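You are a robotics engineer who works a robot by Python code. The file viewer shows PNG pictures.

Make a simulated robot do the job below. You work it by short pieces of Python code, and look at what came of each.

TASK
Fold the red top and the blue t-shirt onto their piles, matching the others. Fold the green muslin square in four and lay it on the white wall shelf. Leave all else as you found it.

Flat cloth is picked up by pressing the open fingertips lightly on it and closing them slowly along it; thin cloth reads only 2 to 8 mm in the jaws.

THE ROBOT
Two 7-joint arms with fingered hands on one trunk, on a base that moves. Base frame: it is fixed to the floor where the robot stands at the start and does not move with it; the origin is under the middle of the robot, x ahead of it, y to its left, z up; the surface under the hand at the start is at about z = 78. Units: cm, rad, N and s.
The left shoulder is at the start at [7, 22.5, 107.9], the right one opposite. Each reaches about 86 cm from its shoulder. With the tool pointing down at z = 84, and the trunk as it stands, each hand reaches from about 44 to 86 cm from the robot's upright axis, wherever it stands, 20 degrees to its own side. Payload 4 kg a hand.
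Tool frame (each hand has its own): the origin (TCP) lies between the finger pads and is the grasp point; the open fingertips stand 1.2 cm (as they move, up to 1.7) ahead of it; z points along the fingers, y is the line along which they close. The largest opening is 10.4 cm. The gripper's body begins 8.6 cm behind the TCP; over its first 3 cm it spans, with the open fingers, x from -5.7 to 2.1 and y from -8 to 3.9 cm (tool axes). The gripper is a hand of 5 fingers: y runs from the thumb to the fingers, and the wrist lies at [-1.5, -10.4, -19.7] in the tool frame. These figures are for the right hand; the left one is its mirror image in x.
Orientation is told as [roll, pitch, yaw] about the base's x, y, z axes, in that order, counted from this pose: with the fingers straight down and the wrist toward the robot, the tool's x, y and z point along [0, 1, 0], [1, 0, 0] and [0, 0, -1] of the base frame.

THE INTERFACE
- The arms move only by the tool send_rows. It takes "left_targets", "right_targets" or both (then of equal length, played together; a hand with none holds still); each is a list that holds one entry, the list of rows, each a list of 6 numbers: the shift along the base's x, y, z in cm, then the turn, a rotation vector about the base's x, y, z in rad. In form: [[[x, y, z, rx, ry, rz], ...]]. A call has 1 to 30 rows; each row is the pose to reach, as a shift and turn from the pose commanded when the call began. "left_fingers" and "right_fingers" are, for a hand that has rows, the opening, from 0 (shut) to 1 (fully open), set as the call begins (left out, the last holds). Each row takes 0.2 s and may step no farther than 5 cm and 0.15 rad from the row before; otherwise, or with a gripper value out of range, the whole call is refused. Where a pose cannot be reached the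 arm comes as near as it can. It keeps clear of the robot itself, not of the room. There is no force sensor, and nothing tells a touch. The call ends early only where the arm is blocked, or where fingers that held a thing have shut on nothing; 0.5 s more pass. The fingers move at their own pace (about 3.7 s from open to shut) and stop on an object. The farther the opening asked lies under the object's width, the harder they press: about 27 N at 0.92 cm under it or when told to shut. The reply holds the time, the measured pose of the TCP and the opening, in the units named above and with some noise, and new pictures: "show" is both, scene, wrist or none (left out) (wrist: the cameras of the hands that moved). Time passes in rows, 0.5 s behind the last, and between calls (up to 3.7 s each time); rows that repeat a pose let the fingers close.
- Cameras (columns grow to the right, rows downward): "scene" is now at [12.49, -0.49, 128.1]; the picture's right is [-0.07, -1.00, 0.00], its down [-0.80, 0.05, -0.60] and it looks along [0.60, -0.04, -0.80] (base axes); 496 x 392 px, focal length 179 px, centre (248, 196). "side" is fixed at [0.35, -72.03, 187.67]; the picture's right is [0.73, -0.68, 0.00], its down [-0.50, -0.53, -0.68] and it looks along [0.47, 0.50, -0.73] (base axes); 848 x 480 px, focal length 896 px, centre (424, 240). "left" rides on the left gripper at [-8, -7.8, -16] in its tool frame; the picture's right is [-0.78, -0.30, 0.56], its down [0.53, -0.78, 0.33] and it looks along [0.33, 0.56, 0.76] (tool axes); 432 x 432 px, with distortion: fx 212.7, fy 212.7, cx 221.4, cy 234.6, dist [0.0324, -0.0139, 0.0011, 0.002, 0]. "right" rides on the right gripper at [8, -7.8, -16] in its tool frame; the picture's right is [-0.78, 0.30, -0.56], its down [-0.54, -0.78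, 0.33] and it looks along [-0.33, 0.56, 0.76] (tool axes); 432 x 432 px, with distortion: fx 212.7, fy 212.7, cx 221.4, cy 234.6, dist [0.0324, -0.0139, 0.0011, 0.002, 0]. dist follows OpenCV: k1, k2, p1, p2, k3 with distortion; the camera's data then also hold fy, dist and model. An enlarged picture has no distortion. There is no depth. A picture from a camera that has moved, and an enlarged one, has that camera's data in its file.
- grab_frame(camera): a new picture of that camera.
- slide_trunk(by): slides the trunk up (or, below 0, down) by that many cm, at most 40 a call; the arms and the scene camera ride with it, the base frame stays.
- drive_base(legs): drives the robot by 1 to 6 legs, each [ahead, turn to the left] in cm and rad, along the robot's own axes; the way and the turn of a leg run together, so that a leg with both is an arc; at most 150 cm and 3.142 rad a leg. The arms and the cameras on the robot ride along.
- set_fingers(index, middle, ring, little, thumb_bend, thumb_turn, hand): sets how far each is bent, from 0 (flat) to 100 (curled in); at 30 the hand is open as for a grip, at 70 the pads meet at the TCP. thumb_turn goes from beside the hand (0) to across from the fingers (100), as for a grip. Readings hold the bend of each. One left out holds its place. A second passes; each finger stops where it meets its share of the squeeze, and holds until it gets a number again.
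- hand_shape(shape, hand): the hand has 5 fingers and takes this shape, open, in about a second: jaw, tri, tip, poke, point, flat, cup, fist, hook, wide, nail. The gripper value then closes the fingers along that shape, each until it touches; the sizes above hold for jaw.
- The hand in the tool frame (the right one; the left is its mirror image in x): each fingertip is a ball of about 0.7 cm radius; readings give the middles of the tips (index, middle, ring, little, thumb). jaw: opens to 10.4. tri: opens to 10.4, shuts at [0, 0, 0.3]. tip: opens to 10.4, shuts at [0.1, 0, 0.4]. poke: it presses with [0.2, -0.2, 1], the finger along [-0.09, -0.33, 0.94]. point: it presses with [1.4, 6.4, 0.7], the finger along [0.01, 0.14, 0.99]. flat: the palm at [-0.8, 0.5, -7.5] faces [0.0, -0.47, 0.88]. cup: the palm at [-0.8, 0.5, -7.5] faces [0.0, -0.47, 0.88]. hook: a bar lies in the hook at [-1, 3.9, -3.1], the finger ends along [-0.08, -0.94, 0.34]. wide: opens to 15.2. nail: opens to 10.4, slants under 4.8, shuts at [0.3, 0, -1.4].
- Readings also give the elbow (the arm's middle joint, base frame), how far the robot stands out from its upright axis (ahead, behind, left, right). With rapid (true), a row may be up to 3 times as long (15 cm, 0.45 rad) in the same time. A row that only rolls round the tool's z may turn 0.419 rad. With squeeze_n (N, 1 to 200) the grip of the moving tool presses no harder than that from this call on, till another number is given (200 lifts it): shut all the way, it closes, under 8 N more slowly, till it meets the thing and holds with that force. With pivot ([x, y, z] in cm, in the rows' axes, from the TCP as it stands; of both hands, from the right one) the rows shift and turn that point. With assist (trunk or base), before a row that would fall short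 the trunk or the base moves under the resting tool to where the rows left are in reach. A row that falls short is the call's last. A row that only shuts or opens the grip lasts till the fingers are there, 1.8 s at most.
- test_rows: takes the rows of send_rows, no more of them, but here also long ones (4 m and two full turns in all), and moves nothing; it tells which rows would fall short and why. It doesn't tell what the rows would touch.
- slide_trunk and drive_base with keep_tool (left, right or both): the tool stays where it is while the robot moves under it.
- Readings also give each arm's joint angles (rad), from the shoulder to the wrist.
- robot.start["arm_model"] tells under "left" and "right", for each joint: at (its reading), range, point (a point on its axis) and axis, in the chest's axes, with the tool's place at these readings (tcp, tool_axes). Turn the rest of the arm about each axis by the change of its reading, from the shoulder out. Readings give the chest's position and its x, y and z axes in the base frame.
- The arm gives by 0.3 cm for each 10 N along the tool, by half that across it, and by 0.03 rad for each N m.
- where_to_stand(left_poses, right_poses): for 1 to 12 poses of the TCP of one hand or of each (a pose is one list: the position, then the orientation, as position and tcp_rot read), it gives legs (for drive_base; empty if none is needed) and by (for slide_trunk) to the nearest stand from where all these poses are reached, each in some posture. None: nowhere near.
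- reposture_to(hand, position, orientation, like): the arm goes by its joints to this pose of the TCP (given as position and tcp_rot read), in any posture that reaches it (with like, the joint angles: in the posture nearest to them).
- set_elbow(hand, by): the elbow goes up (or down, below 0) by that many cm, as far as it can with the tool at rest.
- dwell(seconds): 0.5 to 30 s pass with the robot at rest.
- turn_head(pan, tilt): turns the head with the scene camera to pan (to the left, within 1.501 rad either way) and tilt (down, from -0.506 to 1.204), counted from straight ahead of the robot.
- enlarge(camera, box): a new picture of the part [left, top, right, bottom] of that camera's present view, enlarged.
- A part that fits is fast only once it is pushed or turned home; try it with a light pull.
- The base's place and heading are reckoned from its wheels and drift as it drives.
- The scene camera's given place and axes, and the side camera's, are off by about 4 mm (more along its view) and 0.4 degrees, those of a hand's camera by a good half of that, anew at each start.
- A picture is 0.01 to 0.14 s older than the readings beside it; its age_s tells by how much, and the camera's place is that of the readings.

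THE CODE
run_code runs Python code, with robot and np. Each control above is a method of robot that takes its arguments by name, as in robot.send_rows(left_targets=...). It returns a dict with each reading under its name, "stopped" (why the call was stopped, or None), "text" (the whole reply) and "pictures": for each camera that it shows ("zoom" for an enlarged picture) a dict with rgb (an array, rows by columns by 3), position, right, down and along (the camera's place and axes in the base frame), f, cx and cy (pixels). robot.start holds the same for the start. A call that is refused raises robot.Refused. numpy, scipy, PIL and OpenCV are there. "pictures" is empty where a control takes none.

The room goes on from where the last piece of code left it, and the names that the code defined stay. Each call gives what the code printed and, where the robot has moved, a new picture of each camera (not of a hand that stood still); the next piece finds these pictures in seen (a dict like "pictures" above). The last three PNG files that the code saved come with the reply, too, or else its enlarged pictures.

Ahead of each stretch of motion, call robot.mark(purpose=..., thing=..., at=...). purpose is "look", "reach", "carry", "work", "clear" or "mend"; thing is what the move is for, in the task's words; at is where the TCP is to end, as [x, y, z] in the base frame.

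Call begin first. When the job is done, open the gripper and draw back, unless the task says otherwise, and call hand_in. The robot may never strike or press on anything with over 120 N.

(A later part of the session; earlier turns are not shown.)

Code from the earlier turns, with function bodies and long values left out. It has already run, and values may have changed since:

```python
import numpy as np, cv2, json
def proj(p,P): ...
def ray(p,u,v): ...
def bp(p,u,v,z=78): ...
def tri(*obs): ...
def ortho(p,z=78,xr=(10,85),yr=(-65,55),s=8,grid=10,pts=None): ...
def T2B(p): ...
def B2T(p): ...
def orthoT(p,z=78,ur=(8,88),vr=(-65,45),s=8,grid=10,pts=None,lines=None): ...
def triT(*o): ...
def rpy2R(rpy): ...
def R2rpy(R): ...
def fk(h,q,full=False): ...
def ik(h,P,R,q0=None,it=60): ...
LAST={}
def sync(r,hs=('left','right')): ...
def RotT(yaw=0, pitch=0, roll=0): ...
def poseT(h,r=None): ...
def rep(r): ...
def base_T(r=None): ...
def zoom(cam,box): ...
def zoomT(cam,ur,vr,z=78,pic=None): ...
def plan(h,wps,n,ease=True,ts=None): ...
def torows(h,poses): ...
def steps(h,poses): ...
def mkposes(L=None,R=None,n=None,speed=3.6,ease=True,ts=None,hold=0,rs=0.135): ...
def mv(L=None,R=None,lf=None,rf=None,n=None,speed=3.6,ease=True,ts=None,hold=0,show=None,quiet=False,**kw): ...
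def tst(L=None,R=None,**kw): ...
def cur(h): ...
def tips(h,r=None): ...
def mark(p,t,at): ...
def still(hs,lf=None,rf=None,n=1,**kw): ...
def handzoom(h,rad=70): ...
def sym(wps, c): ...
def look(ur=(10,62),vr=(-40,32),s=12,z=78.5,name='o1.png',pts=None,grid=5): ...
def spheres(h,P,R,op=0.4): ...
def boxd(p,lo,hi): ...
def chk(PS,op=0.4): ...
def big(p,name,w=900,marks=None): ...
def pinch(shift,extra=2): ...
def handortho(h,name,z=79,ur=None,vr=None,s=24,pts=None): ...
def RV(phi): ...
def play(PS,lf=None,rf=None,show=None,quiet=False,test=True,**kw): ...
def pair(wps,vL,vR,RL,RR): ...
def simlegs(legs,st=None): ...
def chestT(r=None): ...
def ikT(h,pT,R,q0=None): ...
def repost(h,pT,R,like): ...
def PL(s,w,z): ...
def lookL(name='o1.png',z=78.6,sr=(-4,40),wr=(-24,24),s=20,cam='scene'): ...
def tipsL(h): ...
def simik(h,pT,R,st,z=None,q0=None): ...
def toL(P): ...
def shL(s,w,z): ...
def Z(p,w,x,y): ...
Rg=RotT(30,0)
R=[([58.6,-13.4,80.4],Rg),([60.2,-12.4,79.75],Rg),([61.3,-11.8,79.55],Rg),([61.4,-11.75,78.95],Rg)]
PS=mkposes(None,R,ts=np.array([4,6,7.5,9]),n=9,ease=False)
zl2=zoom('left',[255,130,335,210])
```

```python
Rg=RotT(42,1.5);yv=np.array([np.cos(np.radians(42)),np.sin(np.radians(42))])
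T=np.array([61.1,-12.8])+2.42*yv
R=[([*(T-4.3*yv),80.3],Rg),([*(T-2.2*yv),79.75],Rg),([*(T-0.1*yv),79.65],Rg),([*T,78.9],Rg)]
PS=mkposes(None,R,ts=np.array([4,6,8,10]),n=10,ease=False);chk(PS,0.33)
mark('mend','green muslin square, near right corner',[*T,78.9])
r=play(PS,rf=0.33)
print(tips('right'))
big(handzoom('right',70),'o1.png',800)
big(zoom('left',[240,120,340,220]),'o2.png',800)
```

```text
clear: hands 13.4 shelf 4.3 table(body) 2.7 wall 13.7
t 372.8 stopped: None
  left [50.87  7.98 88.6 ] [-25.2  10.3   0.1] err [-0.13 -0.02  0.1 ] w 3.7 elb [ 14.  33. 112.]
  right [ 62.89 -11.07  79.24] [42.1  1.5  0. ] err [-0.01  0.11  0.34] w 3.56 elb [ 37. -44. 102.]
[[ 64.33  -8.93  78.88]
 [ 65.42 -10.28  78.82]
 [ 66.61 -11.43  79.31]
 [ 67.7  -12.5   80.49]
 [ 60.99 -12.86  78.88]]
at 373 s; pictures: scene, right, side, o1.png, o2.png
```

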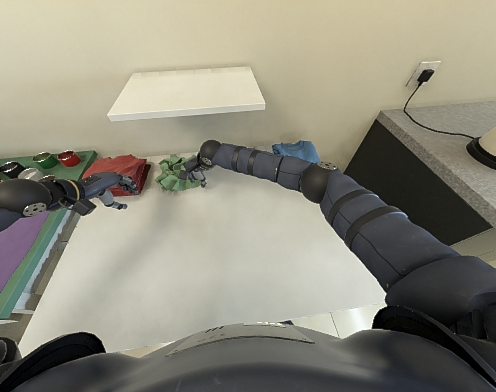

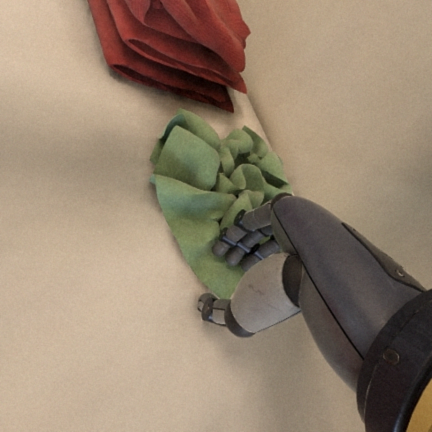

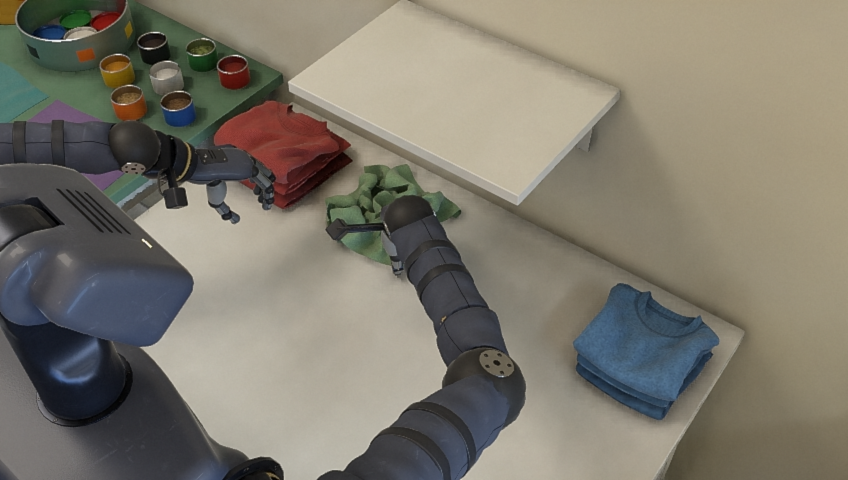

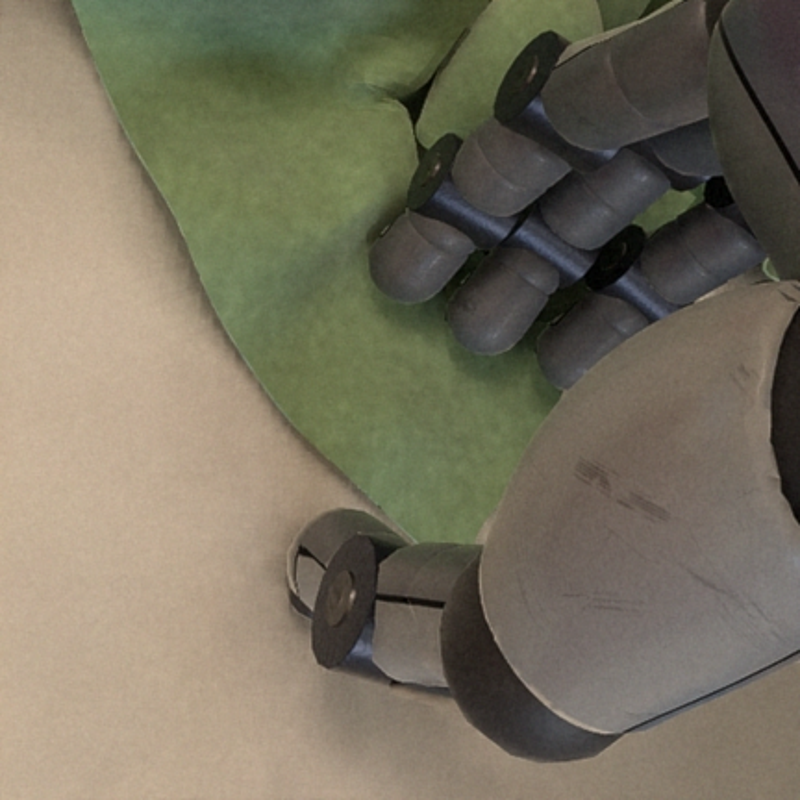

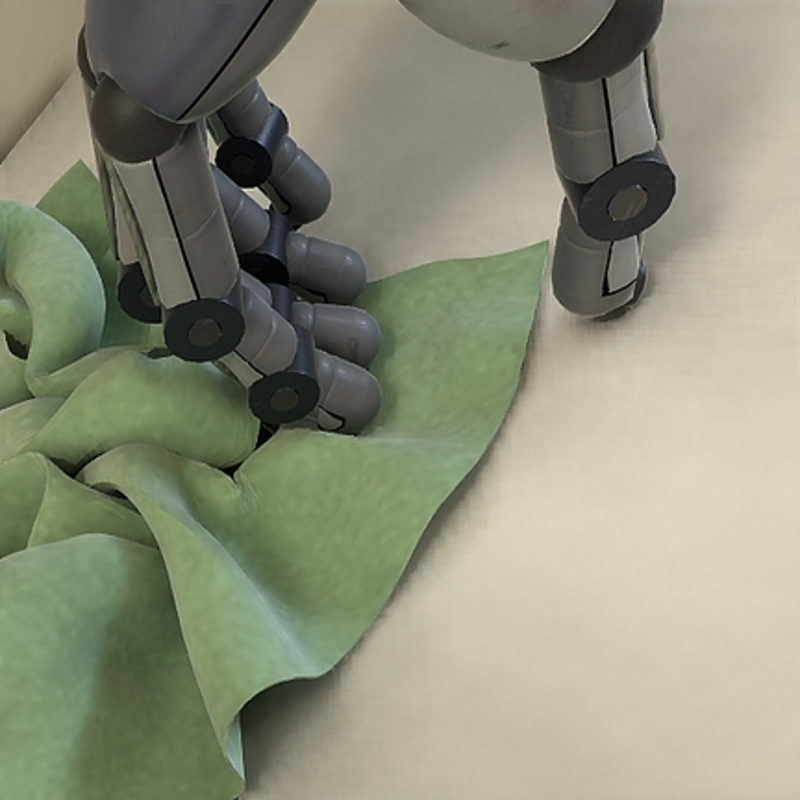

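```python
zl2=zoom('left',[245,130,335,220])
tp=tips('right')
orthoT(zl2,z=78.4,ur=(56,70),vr=(-17,1),s=50,grid=1,pts=tp).save('o3.png')
orthoT(handzoom('right',110),z=78.4,ur=(56,70),vr=(-17,1),s=50,grid=1,pts=tp).save('o2.png')
```

```text
at 373 s; pictures: o3.png, o2.png
```

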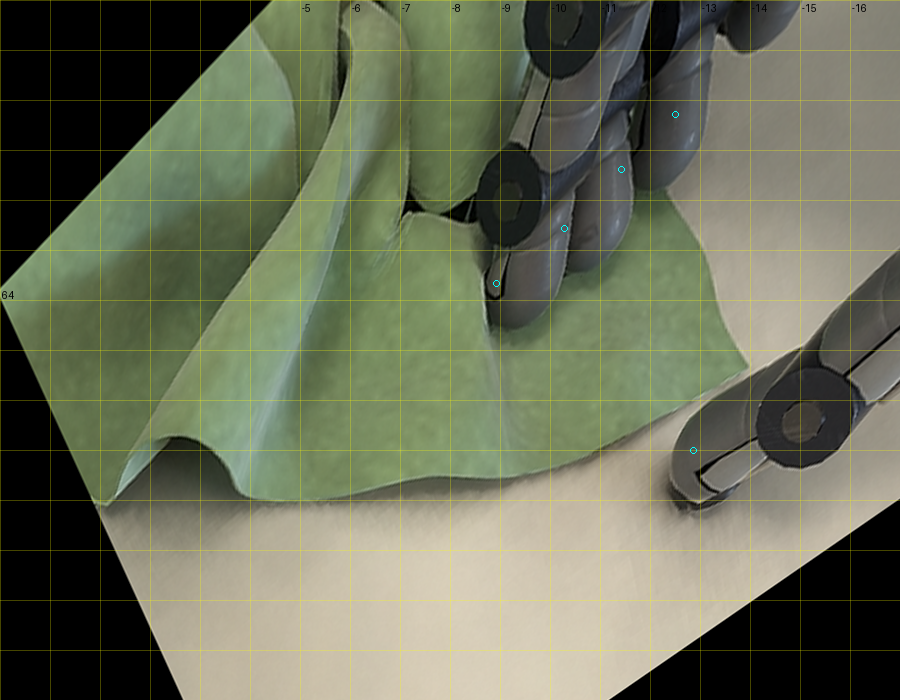

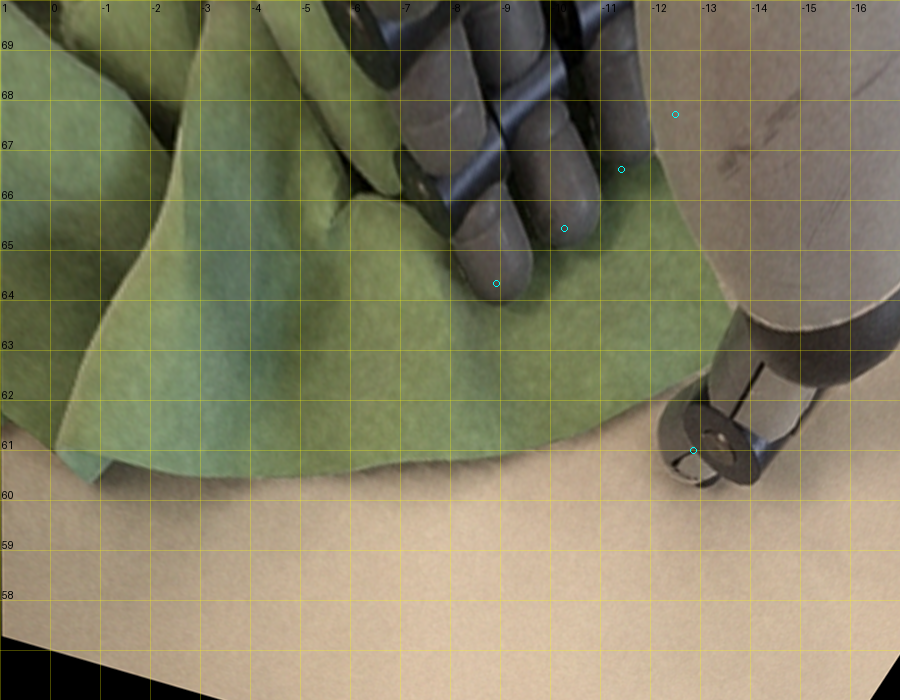

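```python
c=cur('right')
mark('work','green muslin square: slide the corner out',[c[0]-4.6,c[1]-3.9,80])
R=[([c[0]-4.6,c[1]-3.9,78.9],RotT(42,0))]
PS=mkposes(None,R,n=6,ease=True);p,Rr=PS['right'][-1];PS['right']+=[(p+[0,0,1.2],Rr)]
r=play(PS)
zl2=zoom('left',[245,110,355,220]);tp=tips('right')
orthoT(zl2,z=78.4,ur=(52,68),vr=(-21,-1),s=45,grid=1,pts=tp).save('o3.png')
orthoT(handzoom('right',110),z=78.4,ur=(52,68),vr=(-21,-1),s=45,grid=1,pts=tp).save('o2.png')
big(zl2,'o1.png',800)
```

```text
t 374.7 stopped: None
  left [50.91  7.98 88.56] [-25.2  10.2   0.1] err [-0.09 -0.02  0.06] w 3.7 elb [ 14.  33. 112.]
  right [ 58.24 -15.02  80.1 ] [42.2  0.3  0.1] err [-0.06  0.06 -0.  ] w 3.43 elb [ 36. -50. 102.]
at 375 s; pictures: scene, right, side, o3.png, o2.png, o1.png
```

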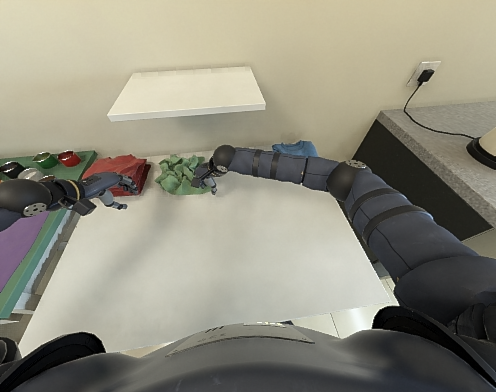

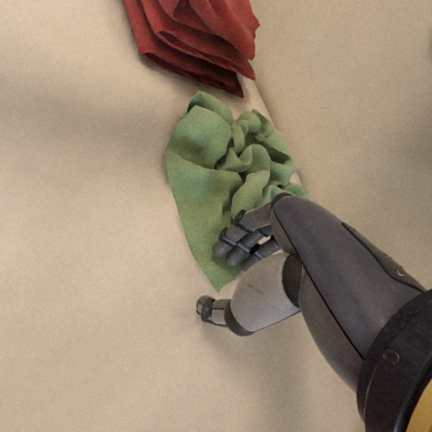

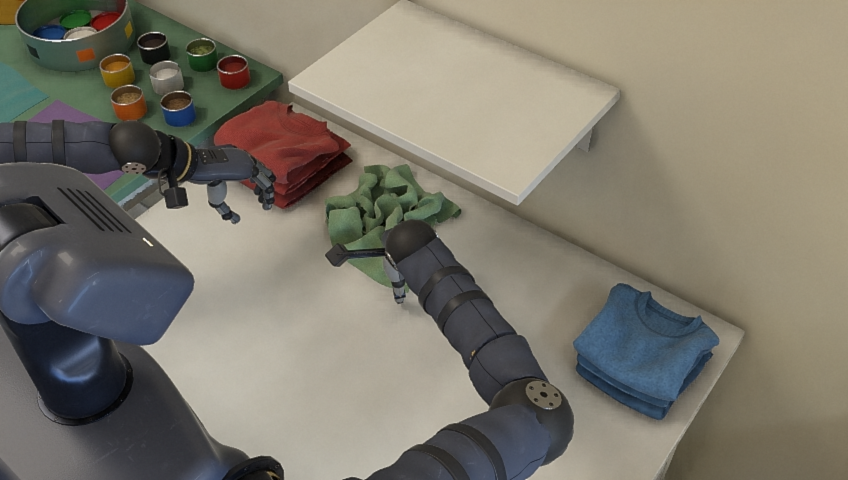

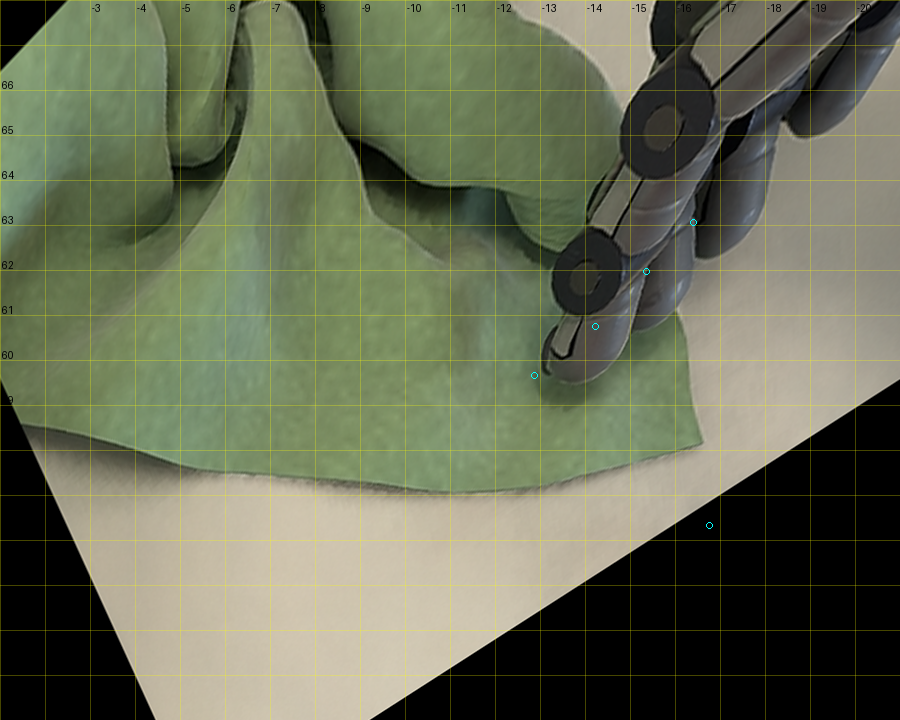

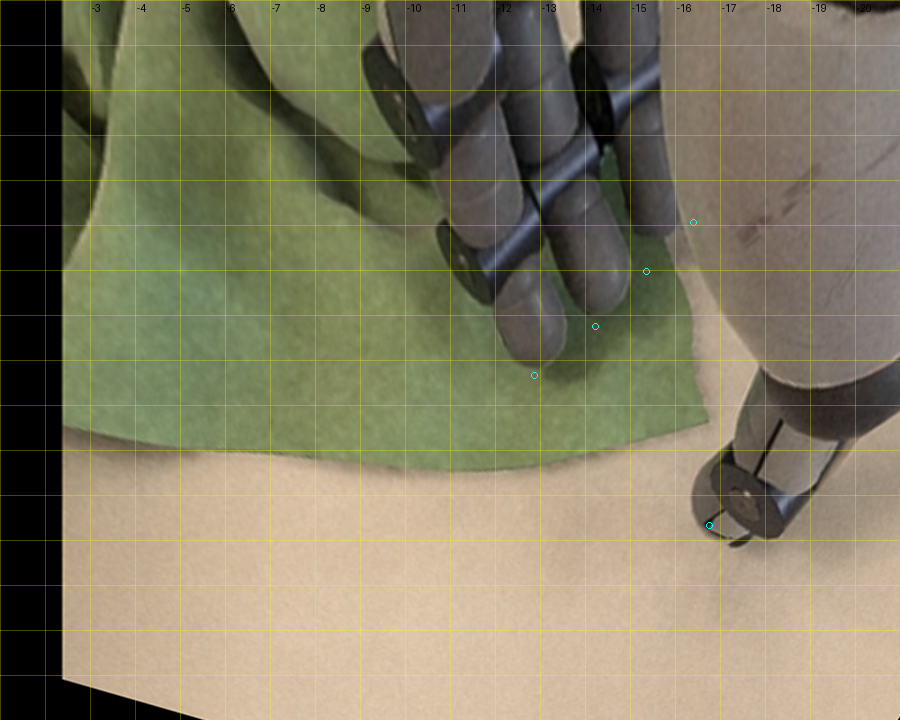

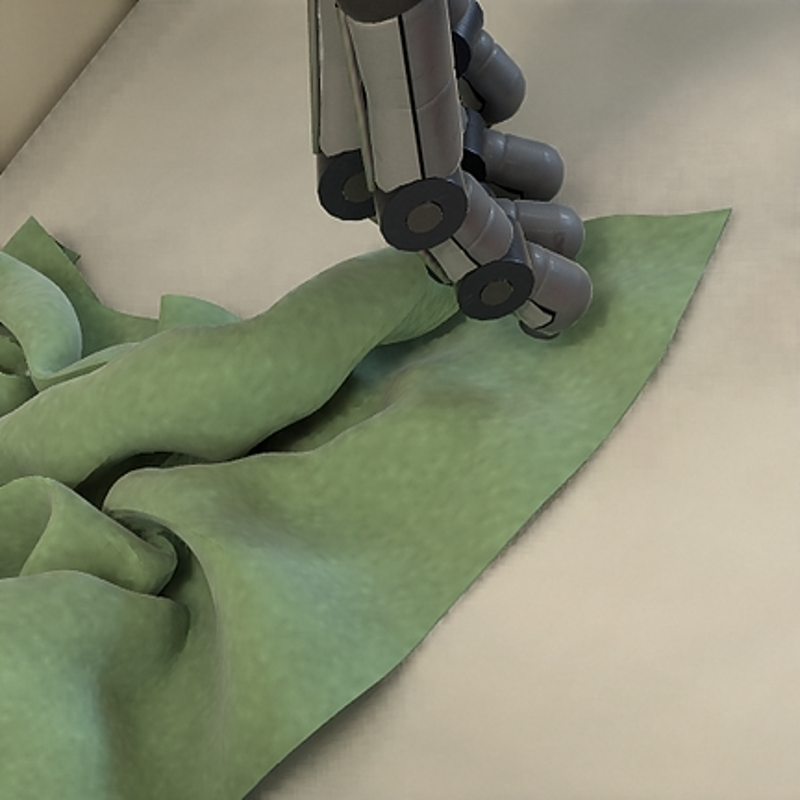

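```python
Rg=RotT(72,1.5);yv=np.array([np.cos(np.radians(72)),np.sin(np.radians(72))])
T=np.array([59.05,-15.25])+2.42*yv
R=[([*(T+[-0.3,-0.3]),80.3],Rg),([*T,78.9],Rg)]
PS=mkposes(None,R,ts=np.array([4.2,6]),n=6,ease=False);chk(PS,0.33)
mark('reach','green muslin square, near right corner',[*T,78.9])
r=play(PS)
print(tips('right'))
big(handzoom('right',70),'o1.png',800)
big(zoom('left',[260,90,370,200]),'o2.png',800)
```

```text
clear: hands 15.4 shelf 3.5 table(body) 2.7 wall 17.3
t 376.4 stopped: None
  left [50.85  7.96 88.62] [-25.3  10.3   0.1] err [-0.15 -0.04  0.12] w 3.7 elb [ 14.  33. 112.]
  right [ 59.76 -12.83  79.35] [72.1  1.5 -0.3] err [-0.04  0.12  0.45] w 3.38 elb [ 37. -46. 102.]
[[ 59.93 -10.26  78.99]
 [ 61.56 -10.89  78.94]
 [ 63.16 -11.28  79.43]
 [ 64.63 -11.66  80.62]
 [ 58.94 -15.35  79.  ]]
at 376 s; pictures: scene, right, side, o1.png, o2.png
```

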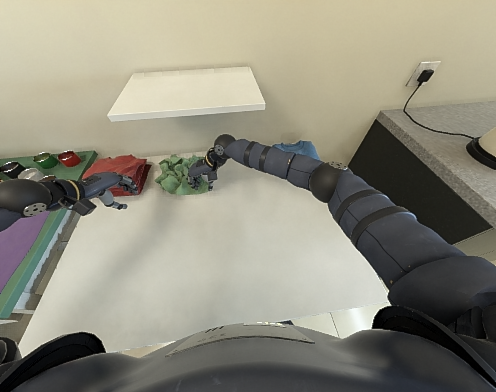

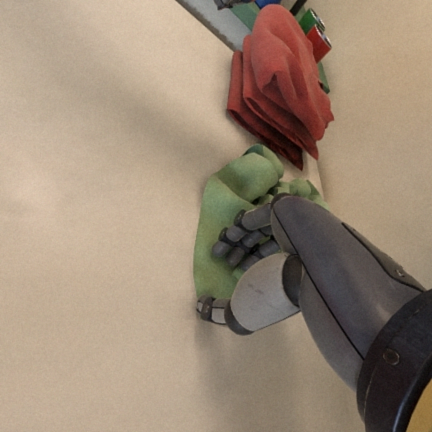

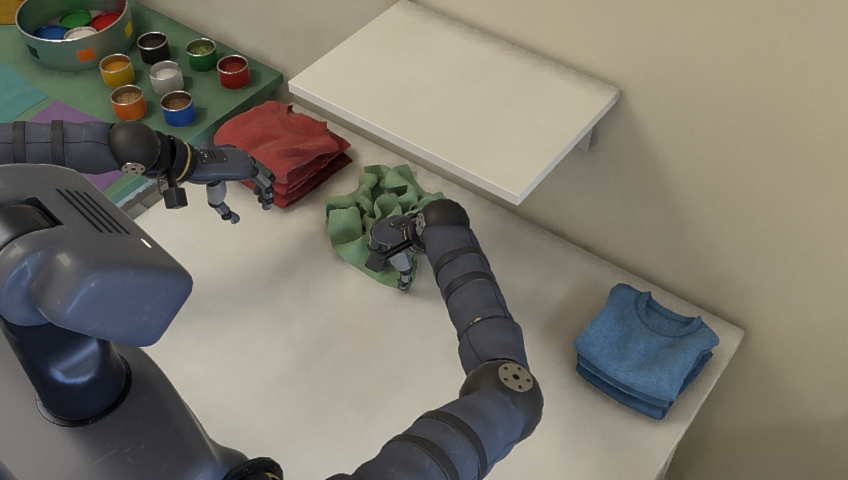

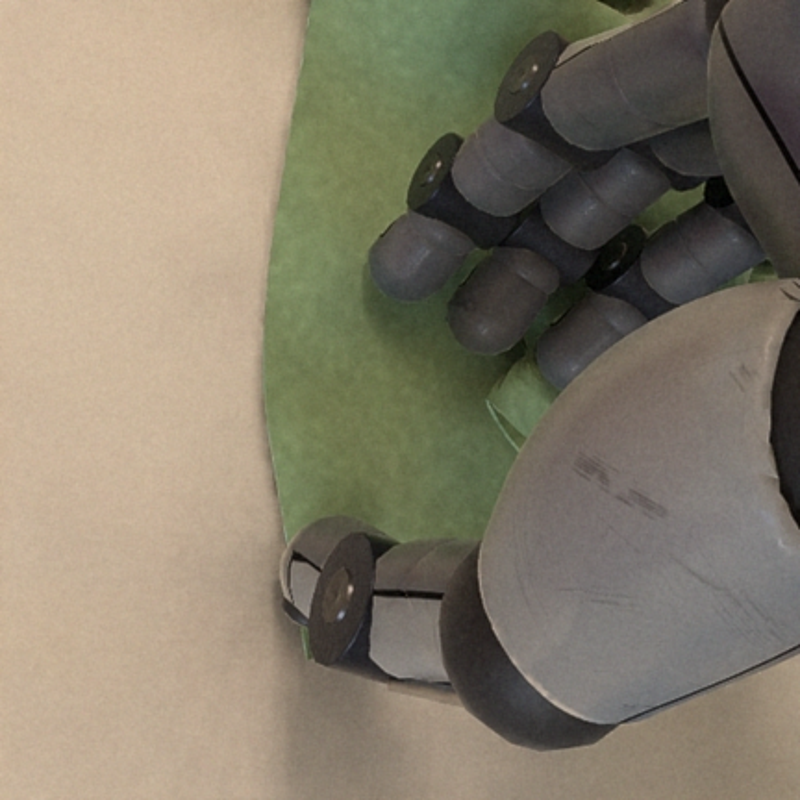

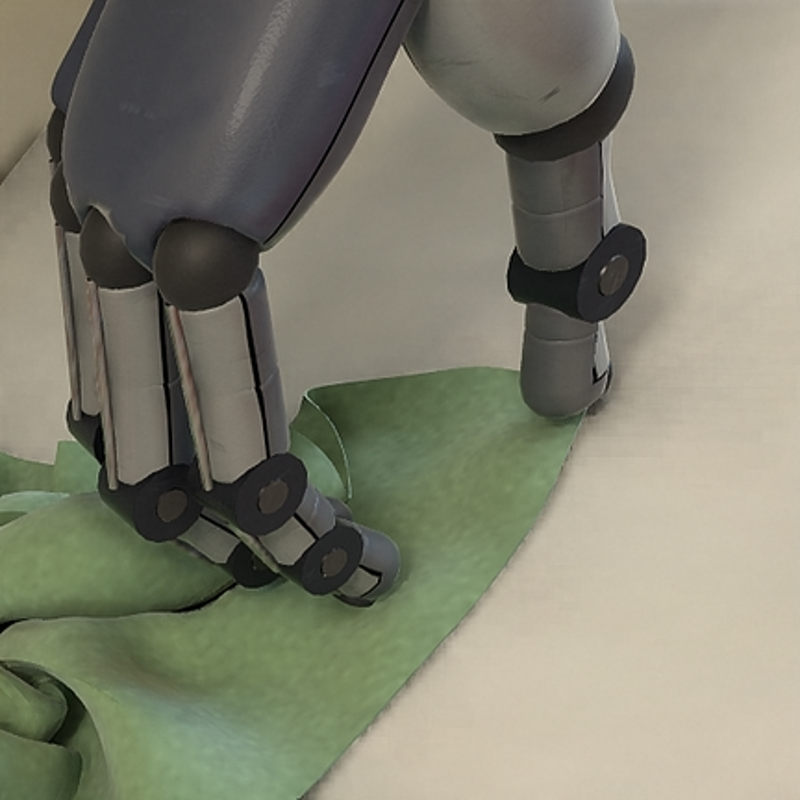

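```python
r=still(['right'],rf=0,n=2,squeeze_n=6)
print(r['right_fingertips'],r['right_bend'])
big(handzoom('right',70),'o1.png',800)
big(zoom('left',[260,90,370,200]),'o2.png',800)
```

```text
t 378.6 stopped: None
  left [50.86  7.98 88.6 ] [-25.2  10.3   0.1] err [-0.14 -0.02  0.1 ] w 3.7 elb [ 14.  33. 112.]
  right [ 59.78 -12.81  79.34] [72.1  1.6 -0.3] err [-0.02  0.14  0.44] w 0.0 elb [ 37. -46. 102.]
[[0.67, 0.18, 0.39], [-1.11, 0.2, 0.36], [-2.74, -0.02, -0.01], [-4.28, 0.21, -1.16], [-0.13, -1.01, 0.41]] [70.0, 71.0, 72.0, 72.0, 70.0, 100.0]
at 379 s; pictures: scene, right, side, o1.png, o2.png
```

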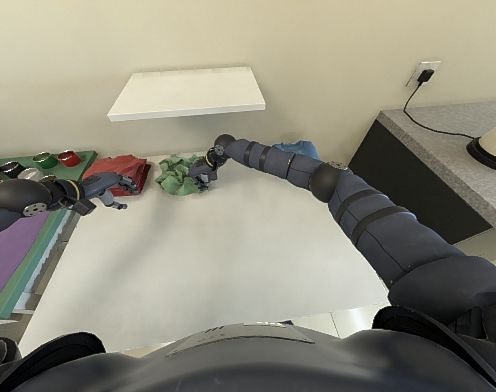

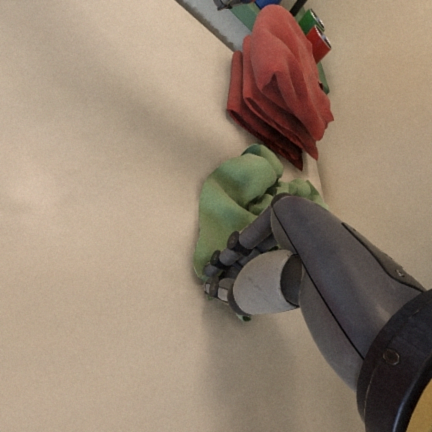

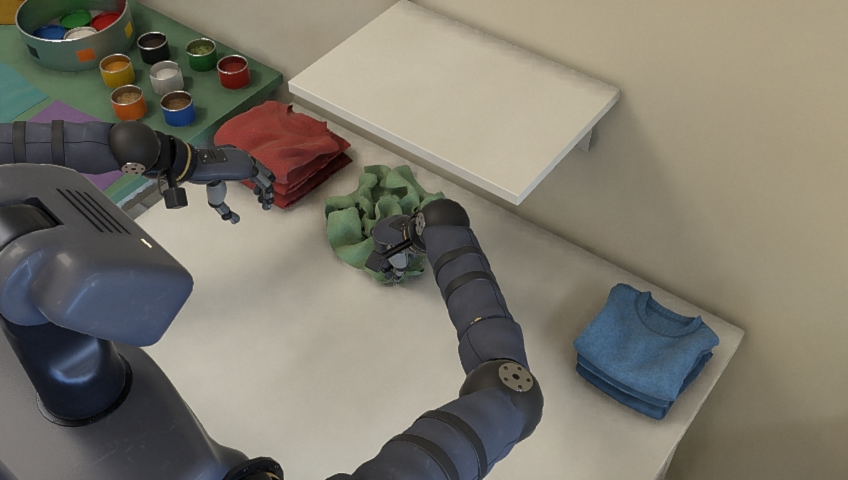

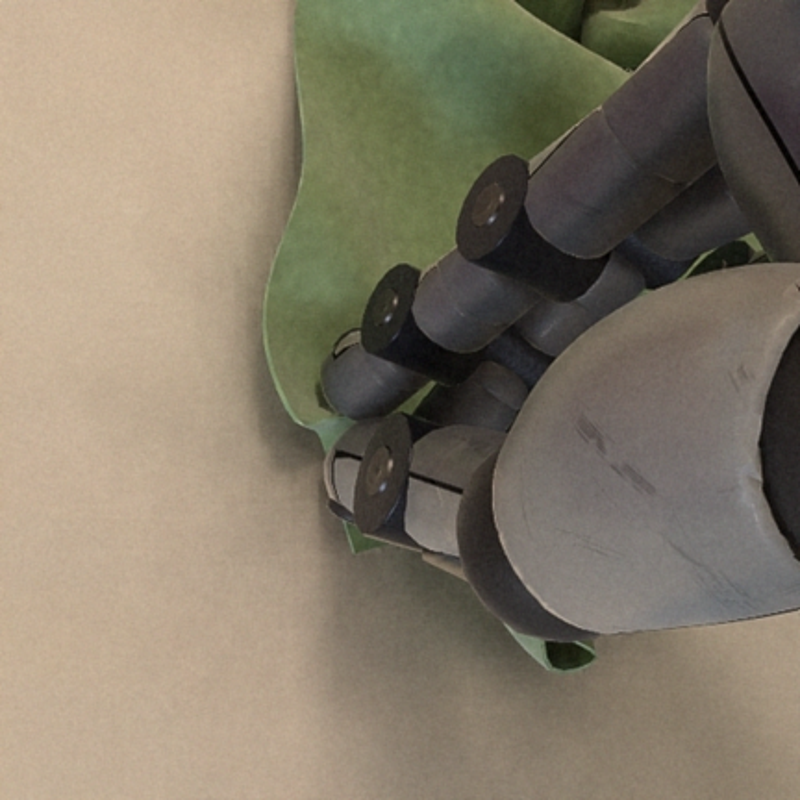

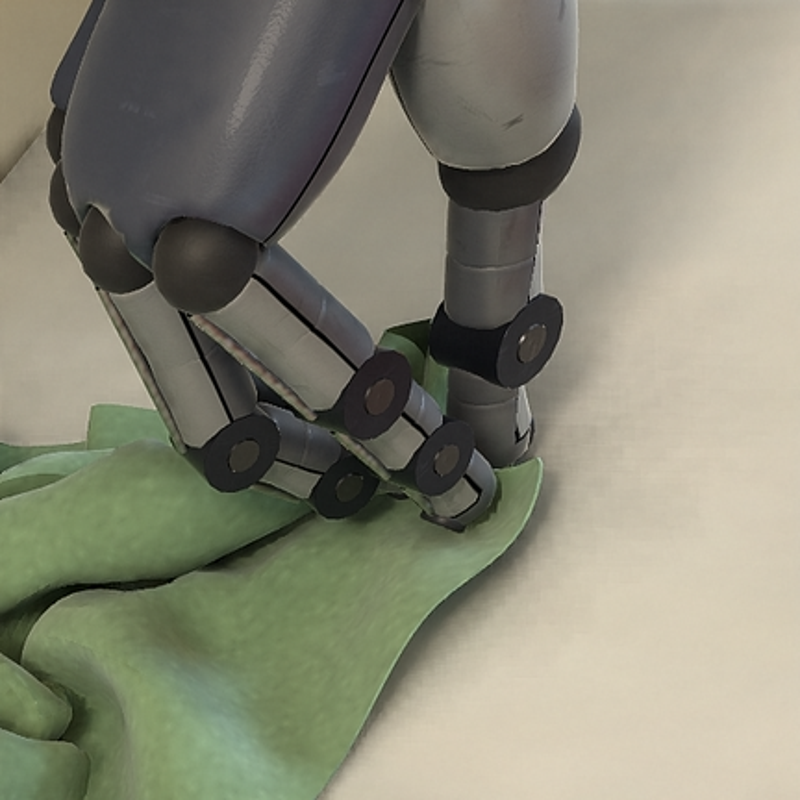

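```python
mark('work','green muslin square: draw out',[44,-34,83])
r=mv(None,[([58.8,-13.8,81.3],RotT(70,0)),([56,-17.5,82.2],RotT(62,0))],speed=1.8)
print(r['right_fingertips'])
big(handzoom('right',100),'o1.png',800)
big(zoom('left',[200,70,380,250]),'o2.png',900)
```

```text
t 380.2 stopped: None
  left [50.93  7.98 88.56] [-25.2  10.2   0. ] err [-0.07 -0.02  0.06] w 3.7 elb [ 14.  33. 112.]
  right [ 55.96 -17.4   82.27] [62.2  0.3 -0.1] err [-0.04  0.1   0.07] w 0.0 elb [ 36. -54. 104.]
[[0.67, 0.18, 0.39], [-1.11, 0.2, 0.36], [-2.74, -0.02, -0.01], [-4.28, 0.21, -1.16], [-0.13, -1.01, 0.41]]
at 380 s; pictures: scene, right, side, o1.png, o2.png
```

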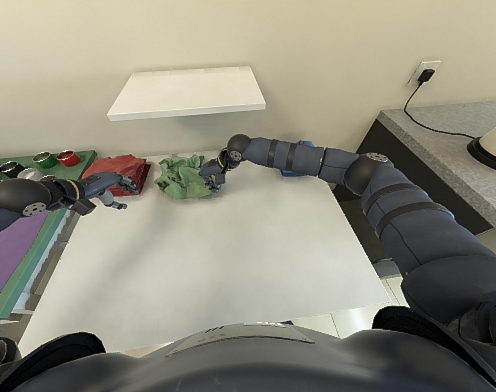

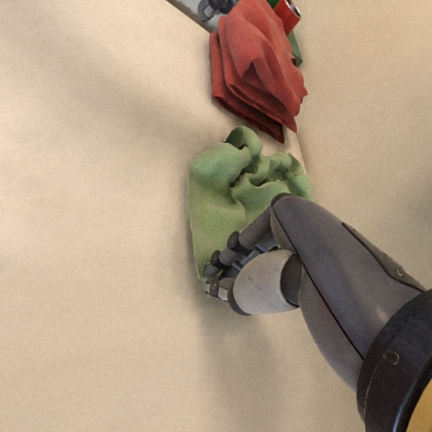

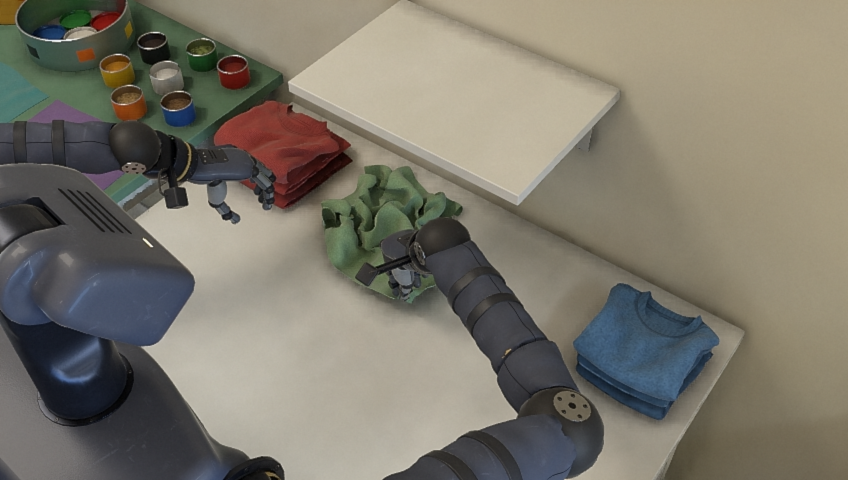

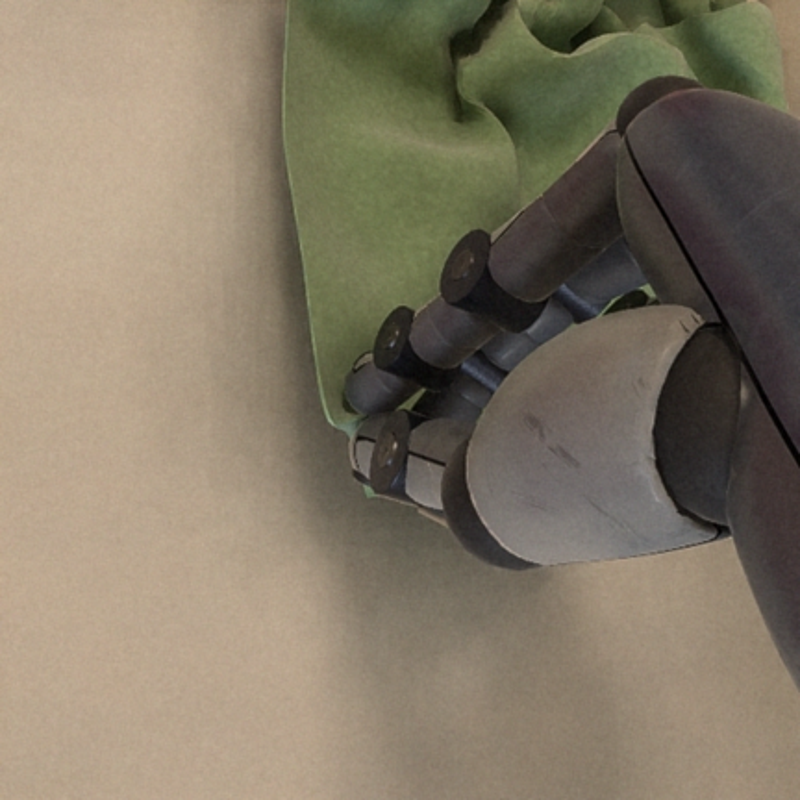

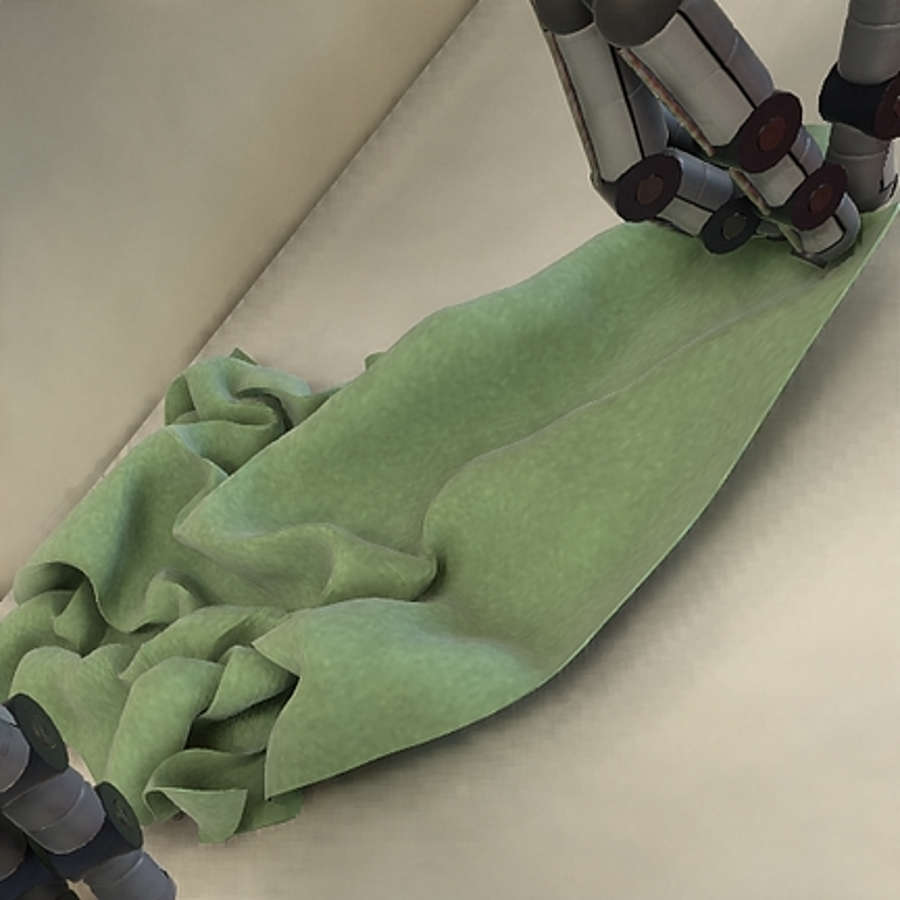

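```python
r=mv(None,[([44,-31,82.2],RotT(50,0))],speed=2.6)
look(ur=(36,84),vr=(-40,18),s=18,z=79,name='o1.png')
big(zoom('left',[170,60,400,290]),'o2.png',900)
big(zoom('side',[290,140,520,360]),'o3.png',900)
```

```text
t 382.4 stopped: None
  left [50.92  7.97 88.56] [-25.2  10.2   0.1] err [-0.08 -0.03  0.06] w 3.7 elb [ 14.  33. 112.]
  right [ 44.01 -30.92  82.27] [49.9  0.2  0.2] err [0.01 0.08 0.07] w 0.0 elb [ 26. -69. 104.]
at 383 s; pictures: scene, right, side, o1.png, o2.png, o3.png
```

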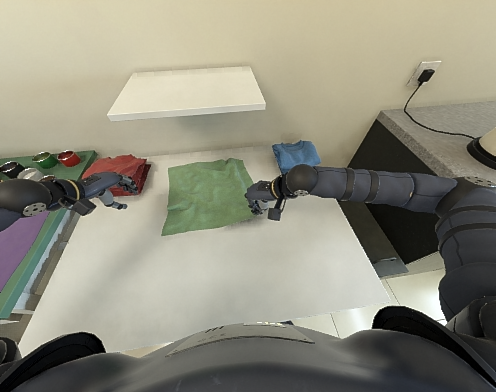

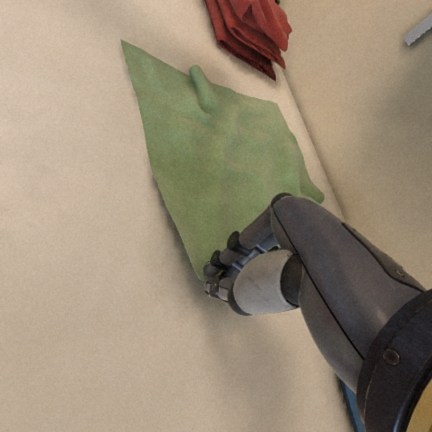

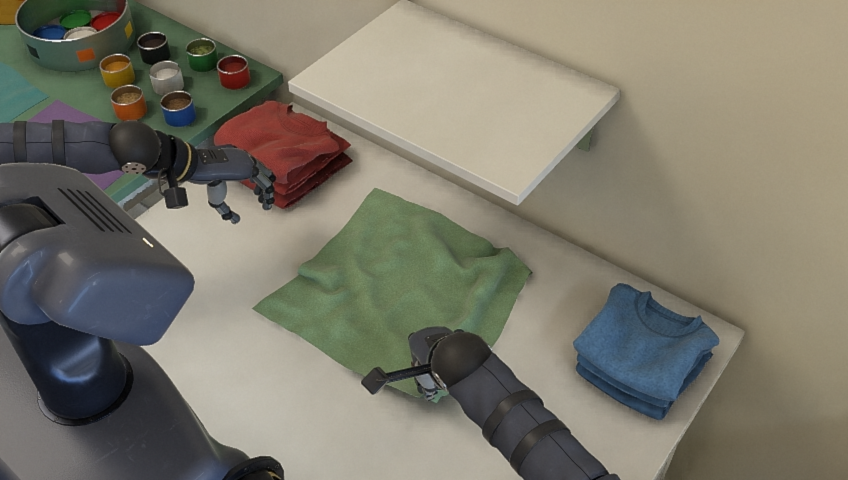

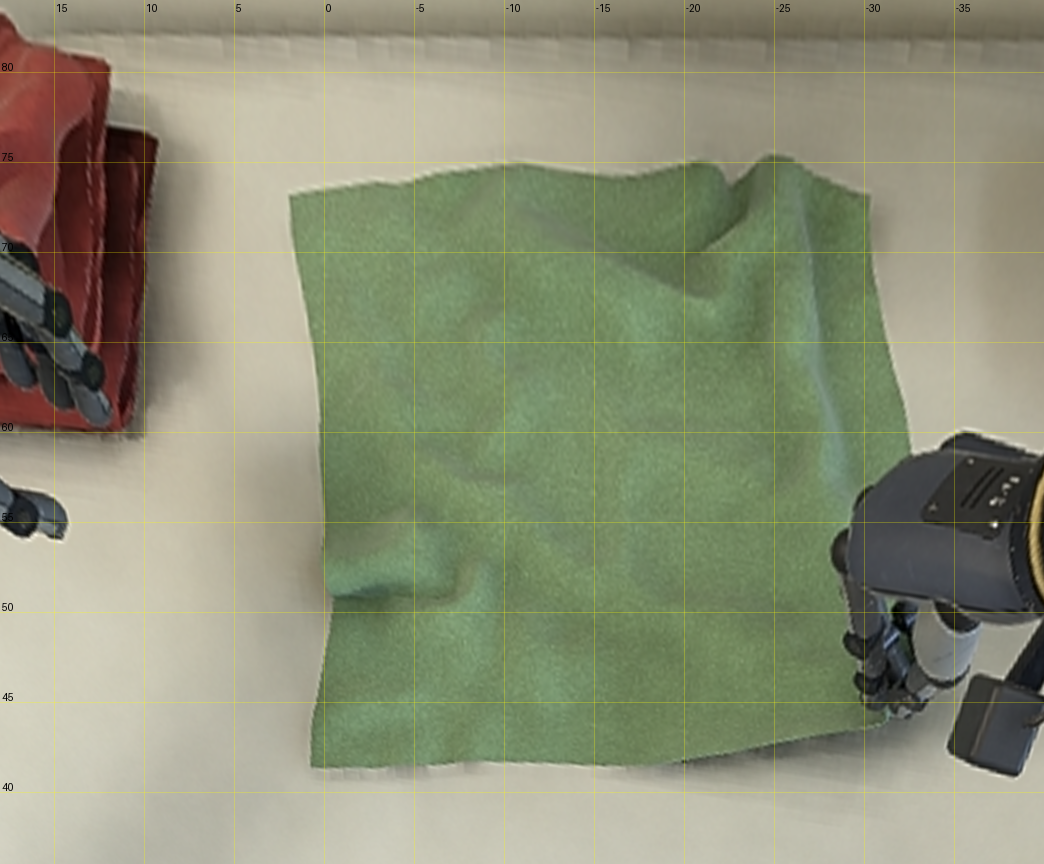

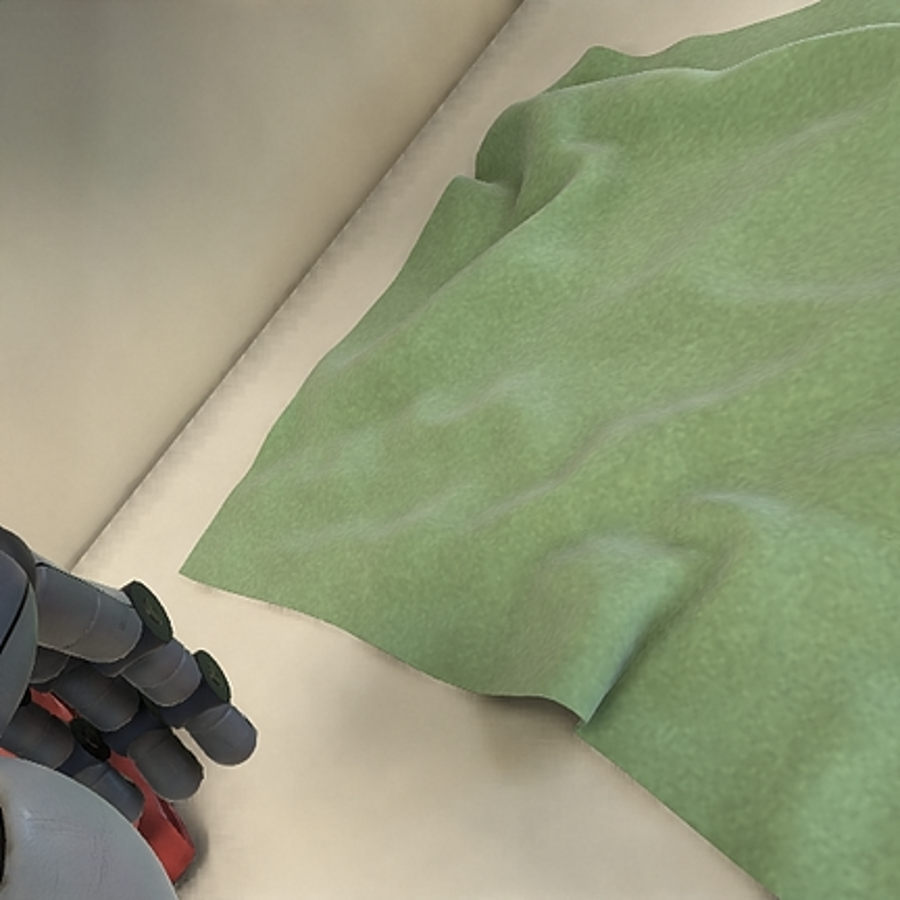

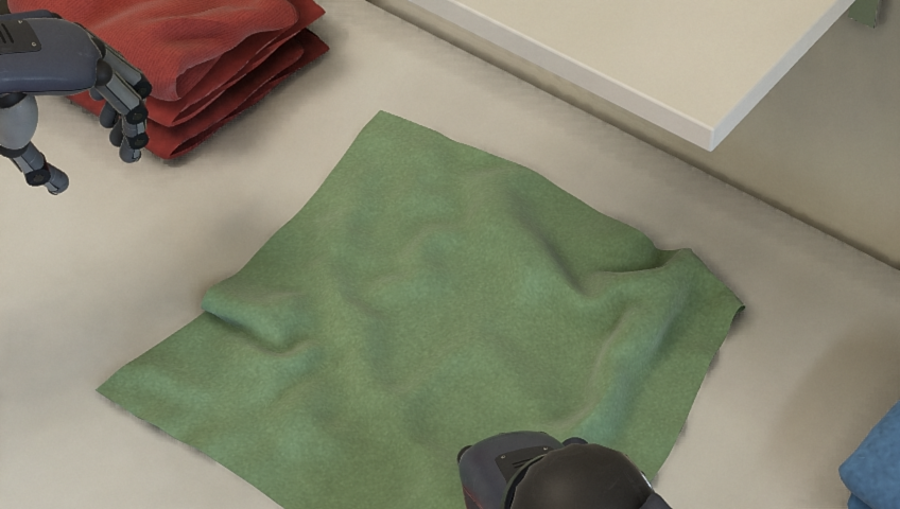

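```python
zs=zoom('scene',[152,222,182,246]);big(zs,'o1.png',700)
zr=zoom('right',[105,25,155,75]);big(zr,'o2.png',700)
big(zoom('side',[470,230,550,300]),'o3.png',700)
def corner(p,guess,z=78.3,rad=2.5,dirn=(-1,1)):
    s=40;ur=(guess[0]-rad,guess[0]+rad);vr=(guess[1]-rad,guess[1]+rad)
    im=np.array(orthoT(p,z=z,ur=ur,vr=vr,s=s,grid=0)).astype(int)
    m=(im[...,1]-im[...,0]>6)&(im[...,1]-im[...,2]>15)
    m=cv2.morphologyEx(m.astype(np.uint8),cv2.MORPH_OPEN,np.ones((3,3),np.uint8))>0
    rr,cc=np.nonzero(m);U=ur[1]-rr/s;V=vr[1]-cc/s;i=np.argmax(U*dirn[0]+V*dirn[1]);return round(U[i],2),round(V[i],2)
print(corner(zs,(41.5,0.8)),corner(zr,(41.5,0.8)))
```

```text
(np.float64(41.78), np.float64(1.1)) (np.float64(41.9), np.float64(1.35))
at 383 s; pictures: o1.png, o2.png, o3.png
```

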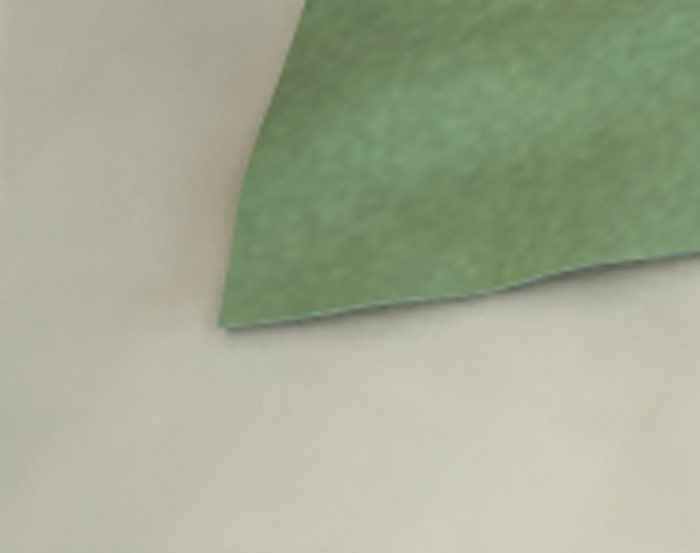

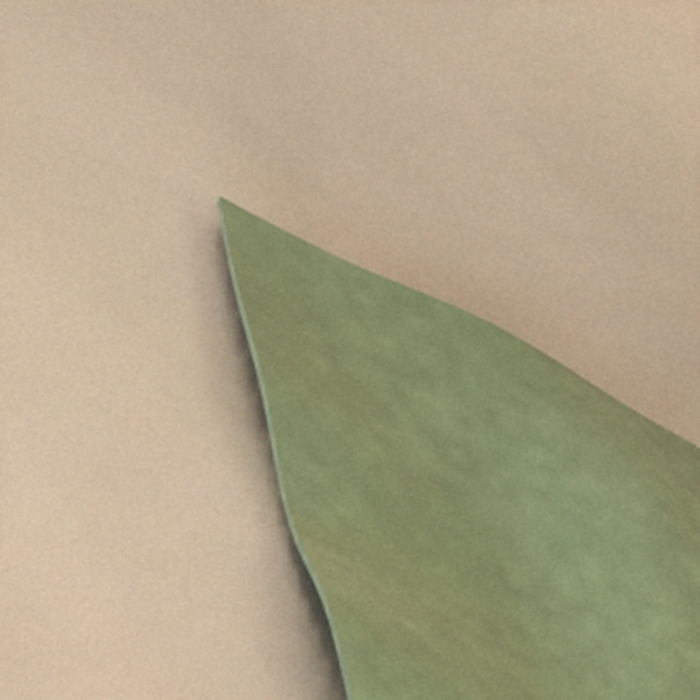

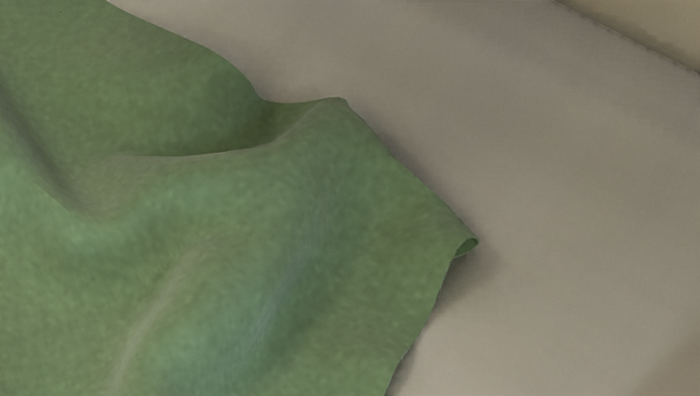

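```python
Lg=RotT(-62,1.5);yv=np.array([np.cos(np.radians(-62)),np.sin(np.radians(-62))])
T=np.array([42.75,-0.2])+2.42*yv
L=[([*(T+[0.6,0.9]),82],Lg),([*T,78.95],Lg)]
PS=mkposes(L,None,speed=2.6,ts=np.array([5,7.2]));chk(PS,0.33)
mark('reach','green muslin square, near left corner',[*T,78.95])
r=play(PS,lf=0.33)
print(tips('left'),r['left_joint angles'])
big(handzoom('left',70),'o1.png',800)
big(zoom('right',[80,0,200,120]),'o2.png',800)
```

```text
clear: hands 19.5 shelf 9.8 table(body) 2.8 wall 27.0
t 385.3 stopped: None
  left [43.84 -2.39 79.24] [-62.1   1.4   0.3] err [-0.05 -0.05  0.29] w 3.56 elb [ 20.  31. 106.]
  right [ 43.98 -30.91  82.25] [50.   0.   0.2] err [-0.02  0.09  0.05] w 0.0 elb [ 27. -68. 104.]
[[44.48 -4.8  78.93]
 [45.96 -4.   78.91]
 [47.47 -3.25 79.29]
 [48.9  -2.73 80.55]
 [42.69 -0.19 78.88]] [0.805, 1.306, -1.208, 2.135, 1.351, -0.695, -0.243]
at 385 s; pictures: scene, left, side, o1.png, o2.png
```

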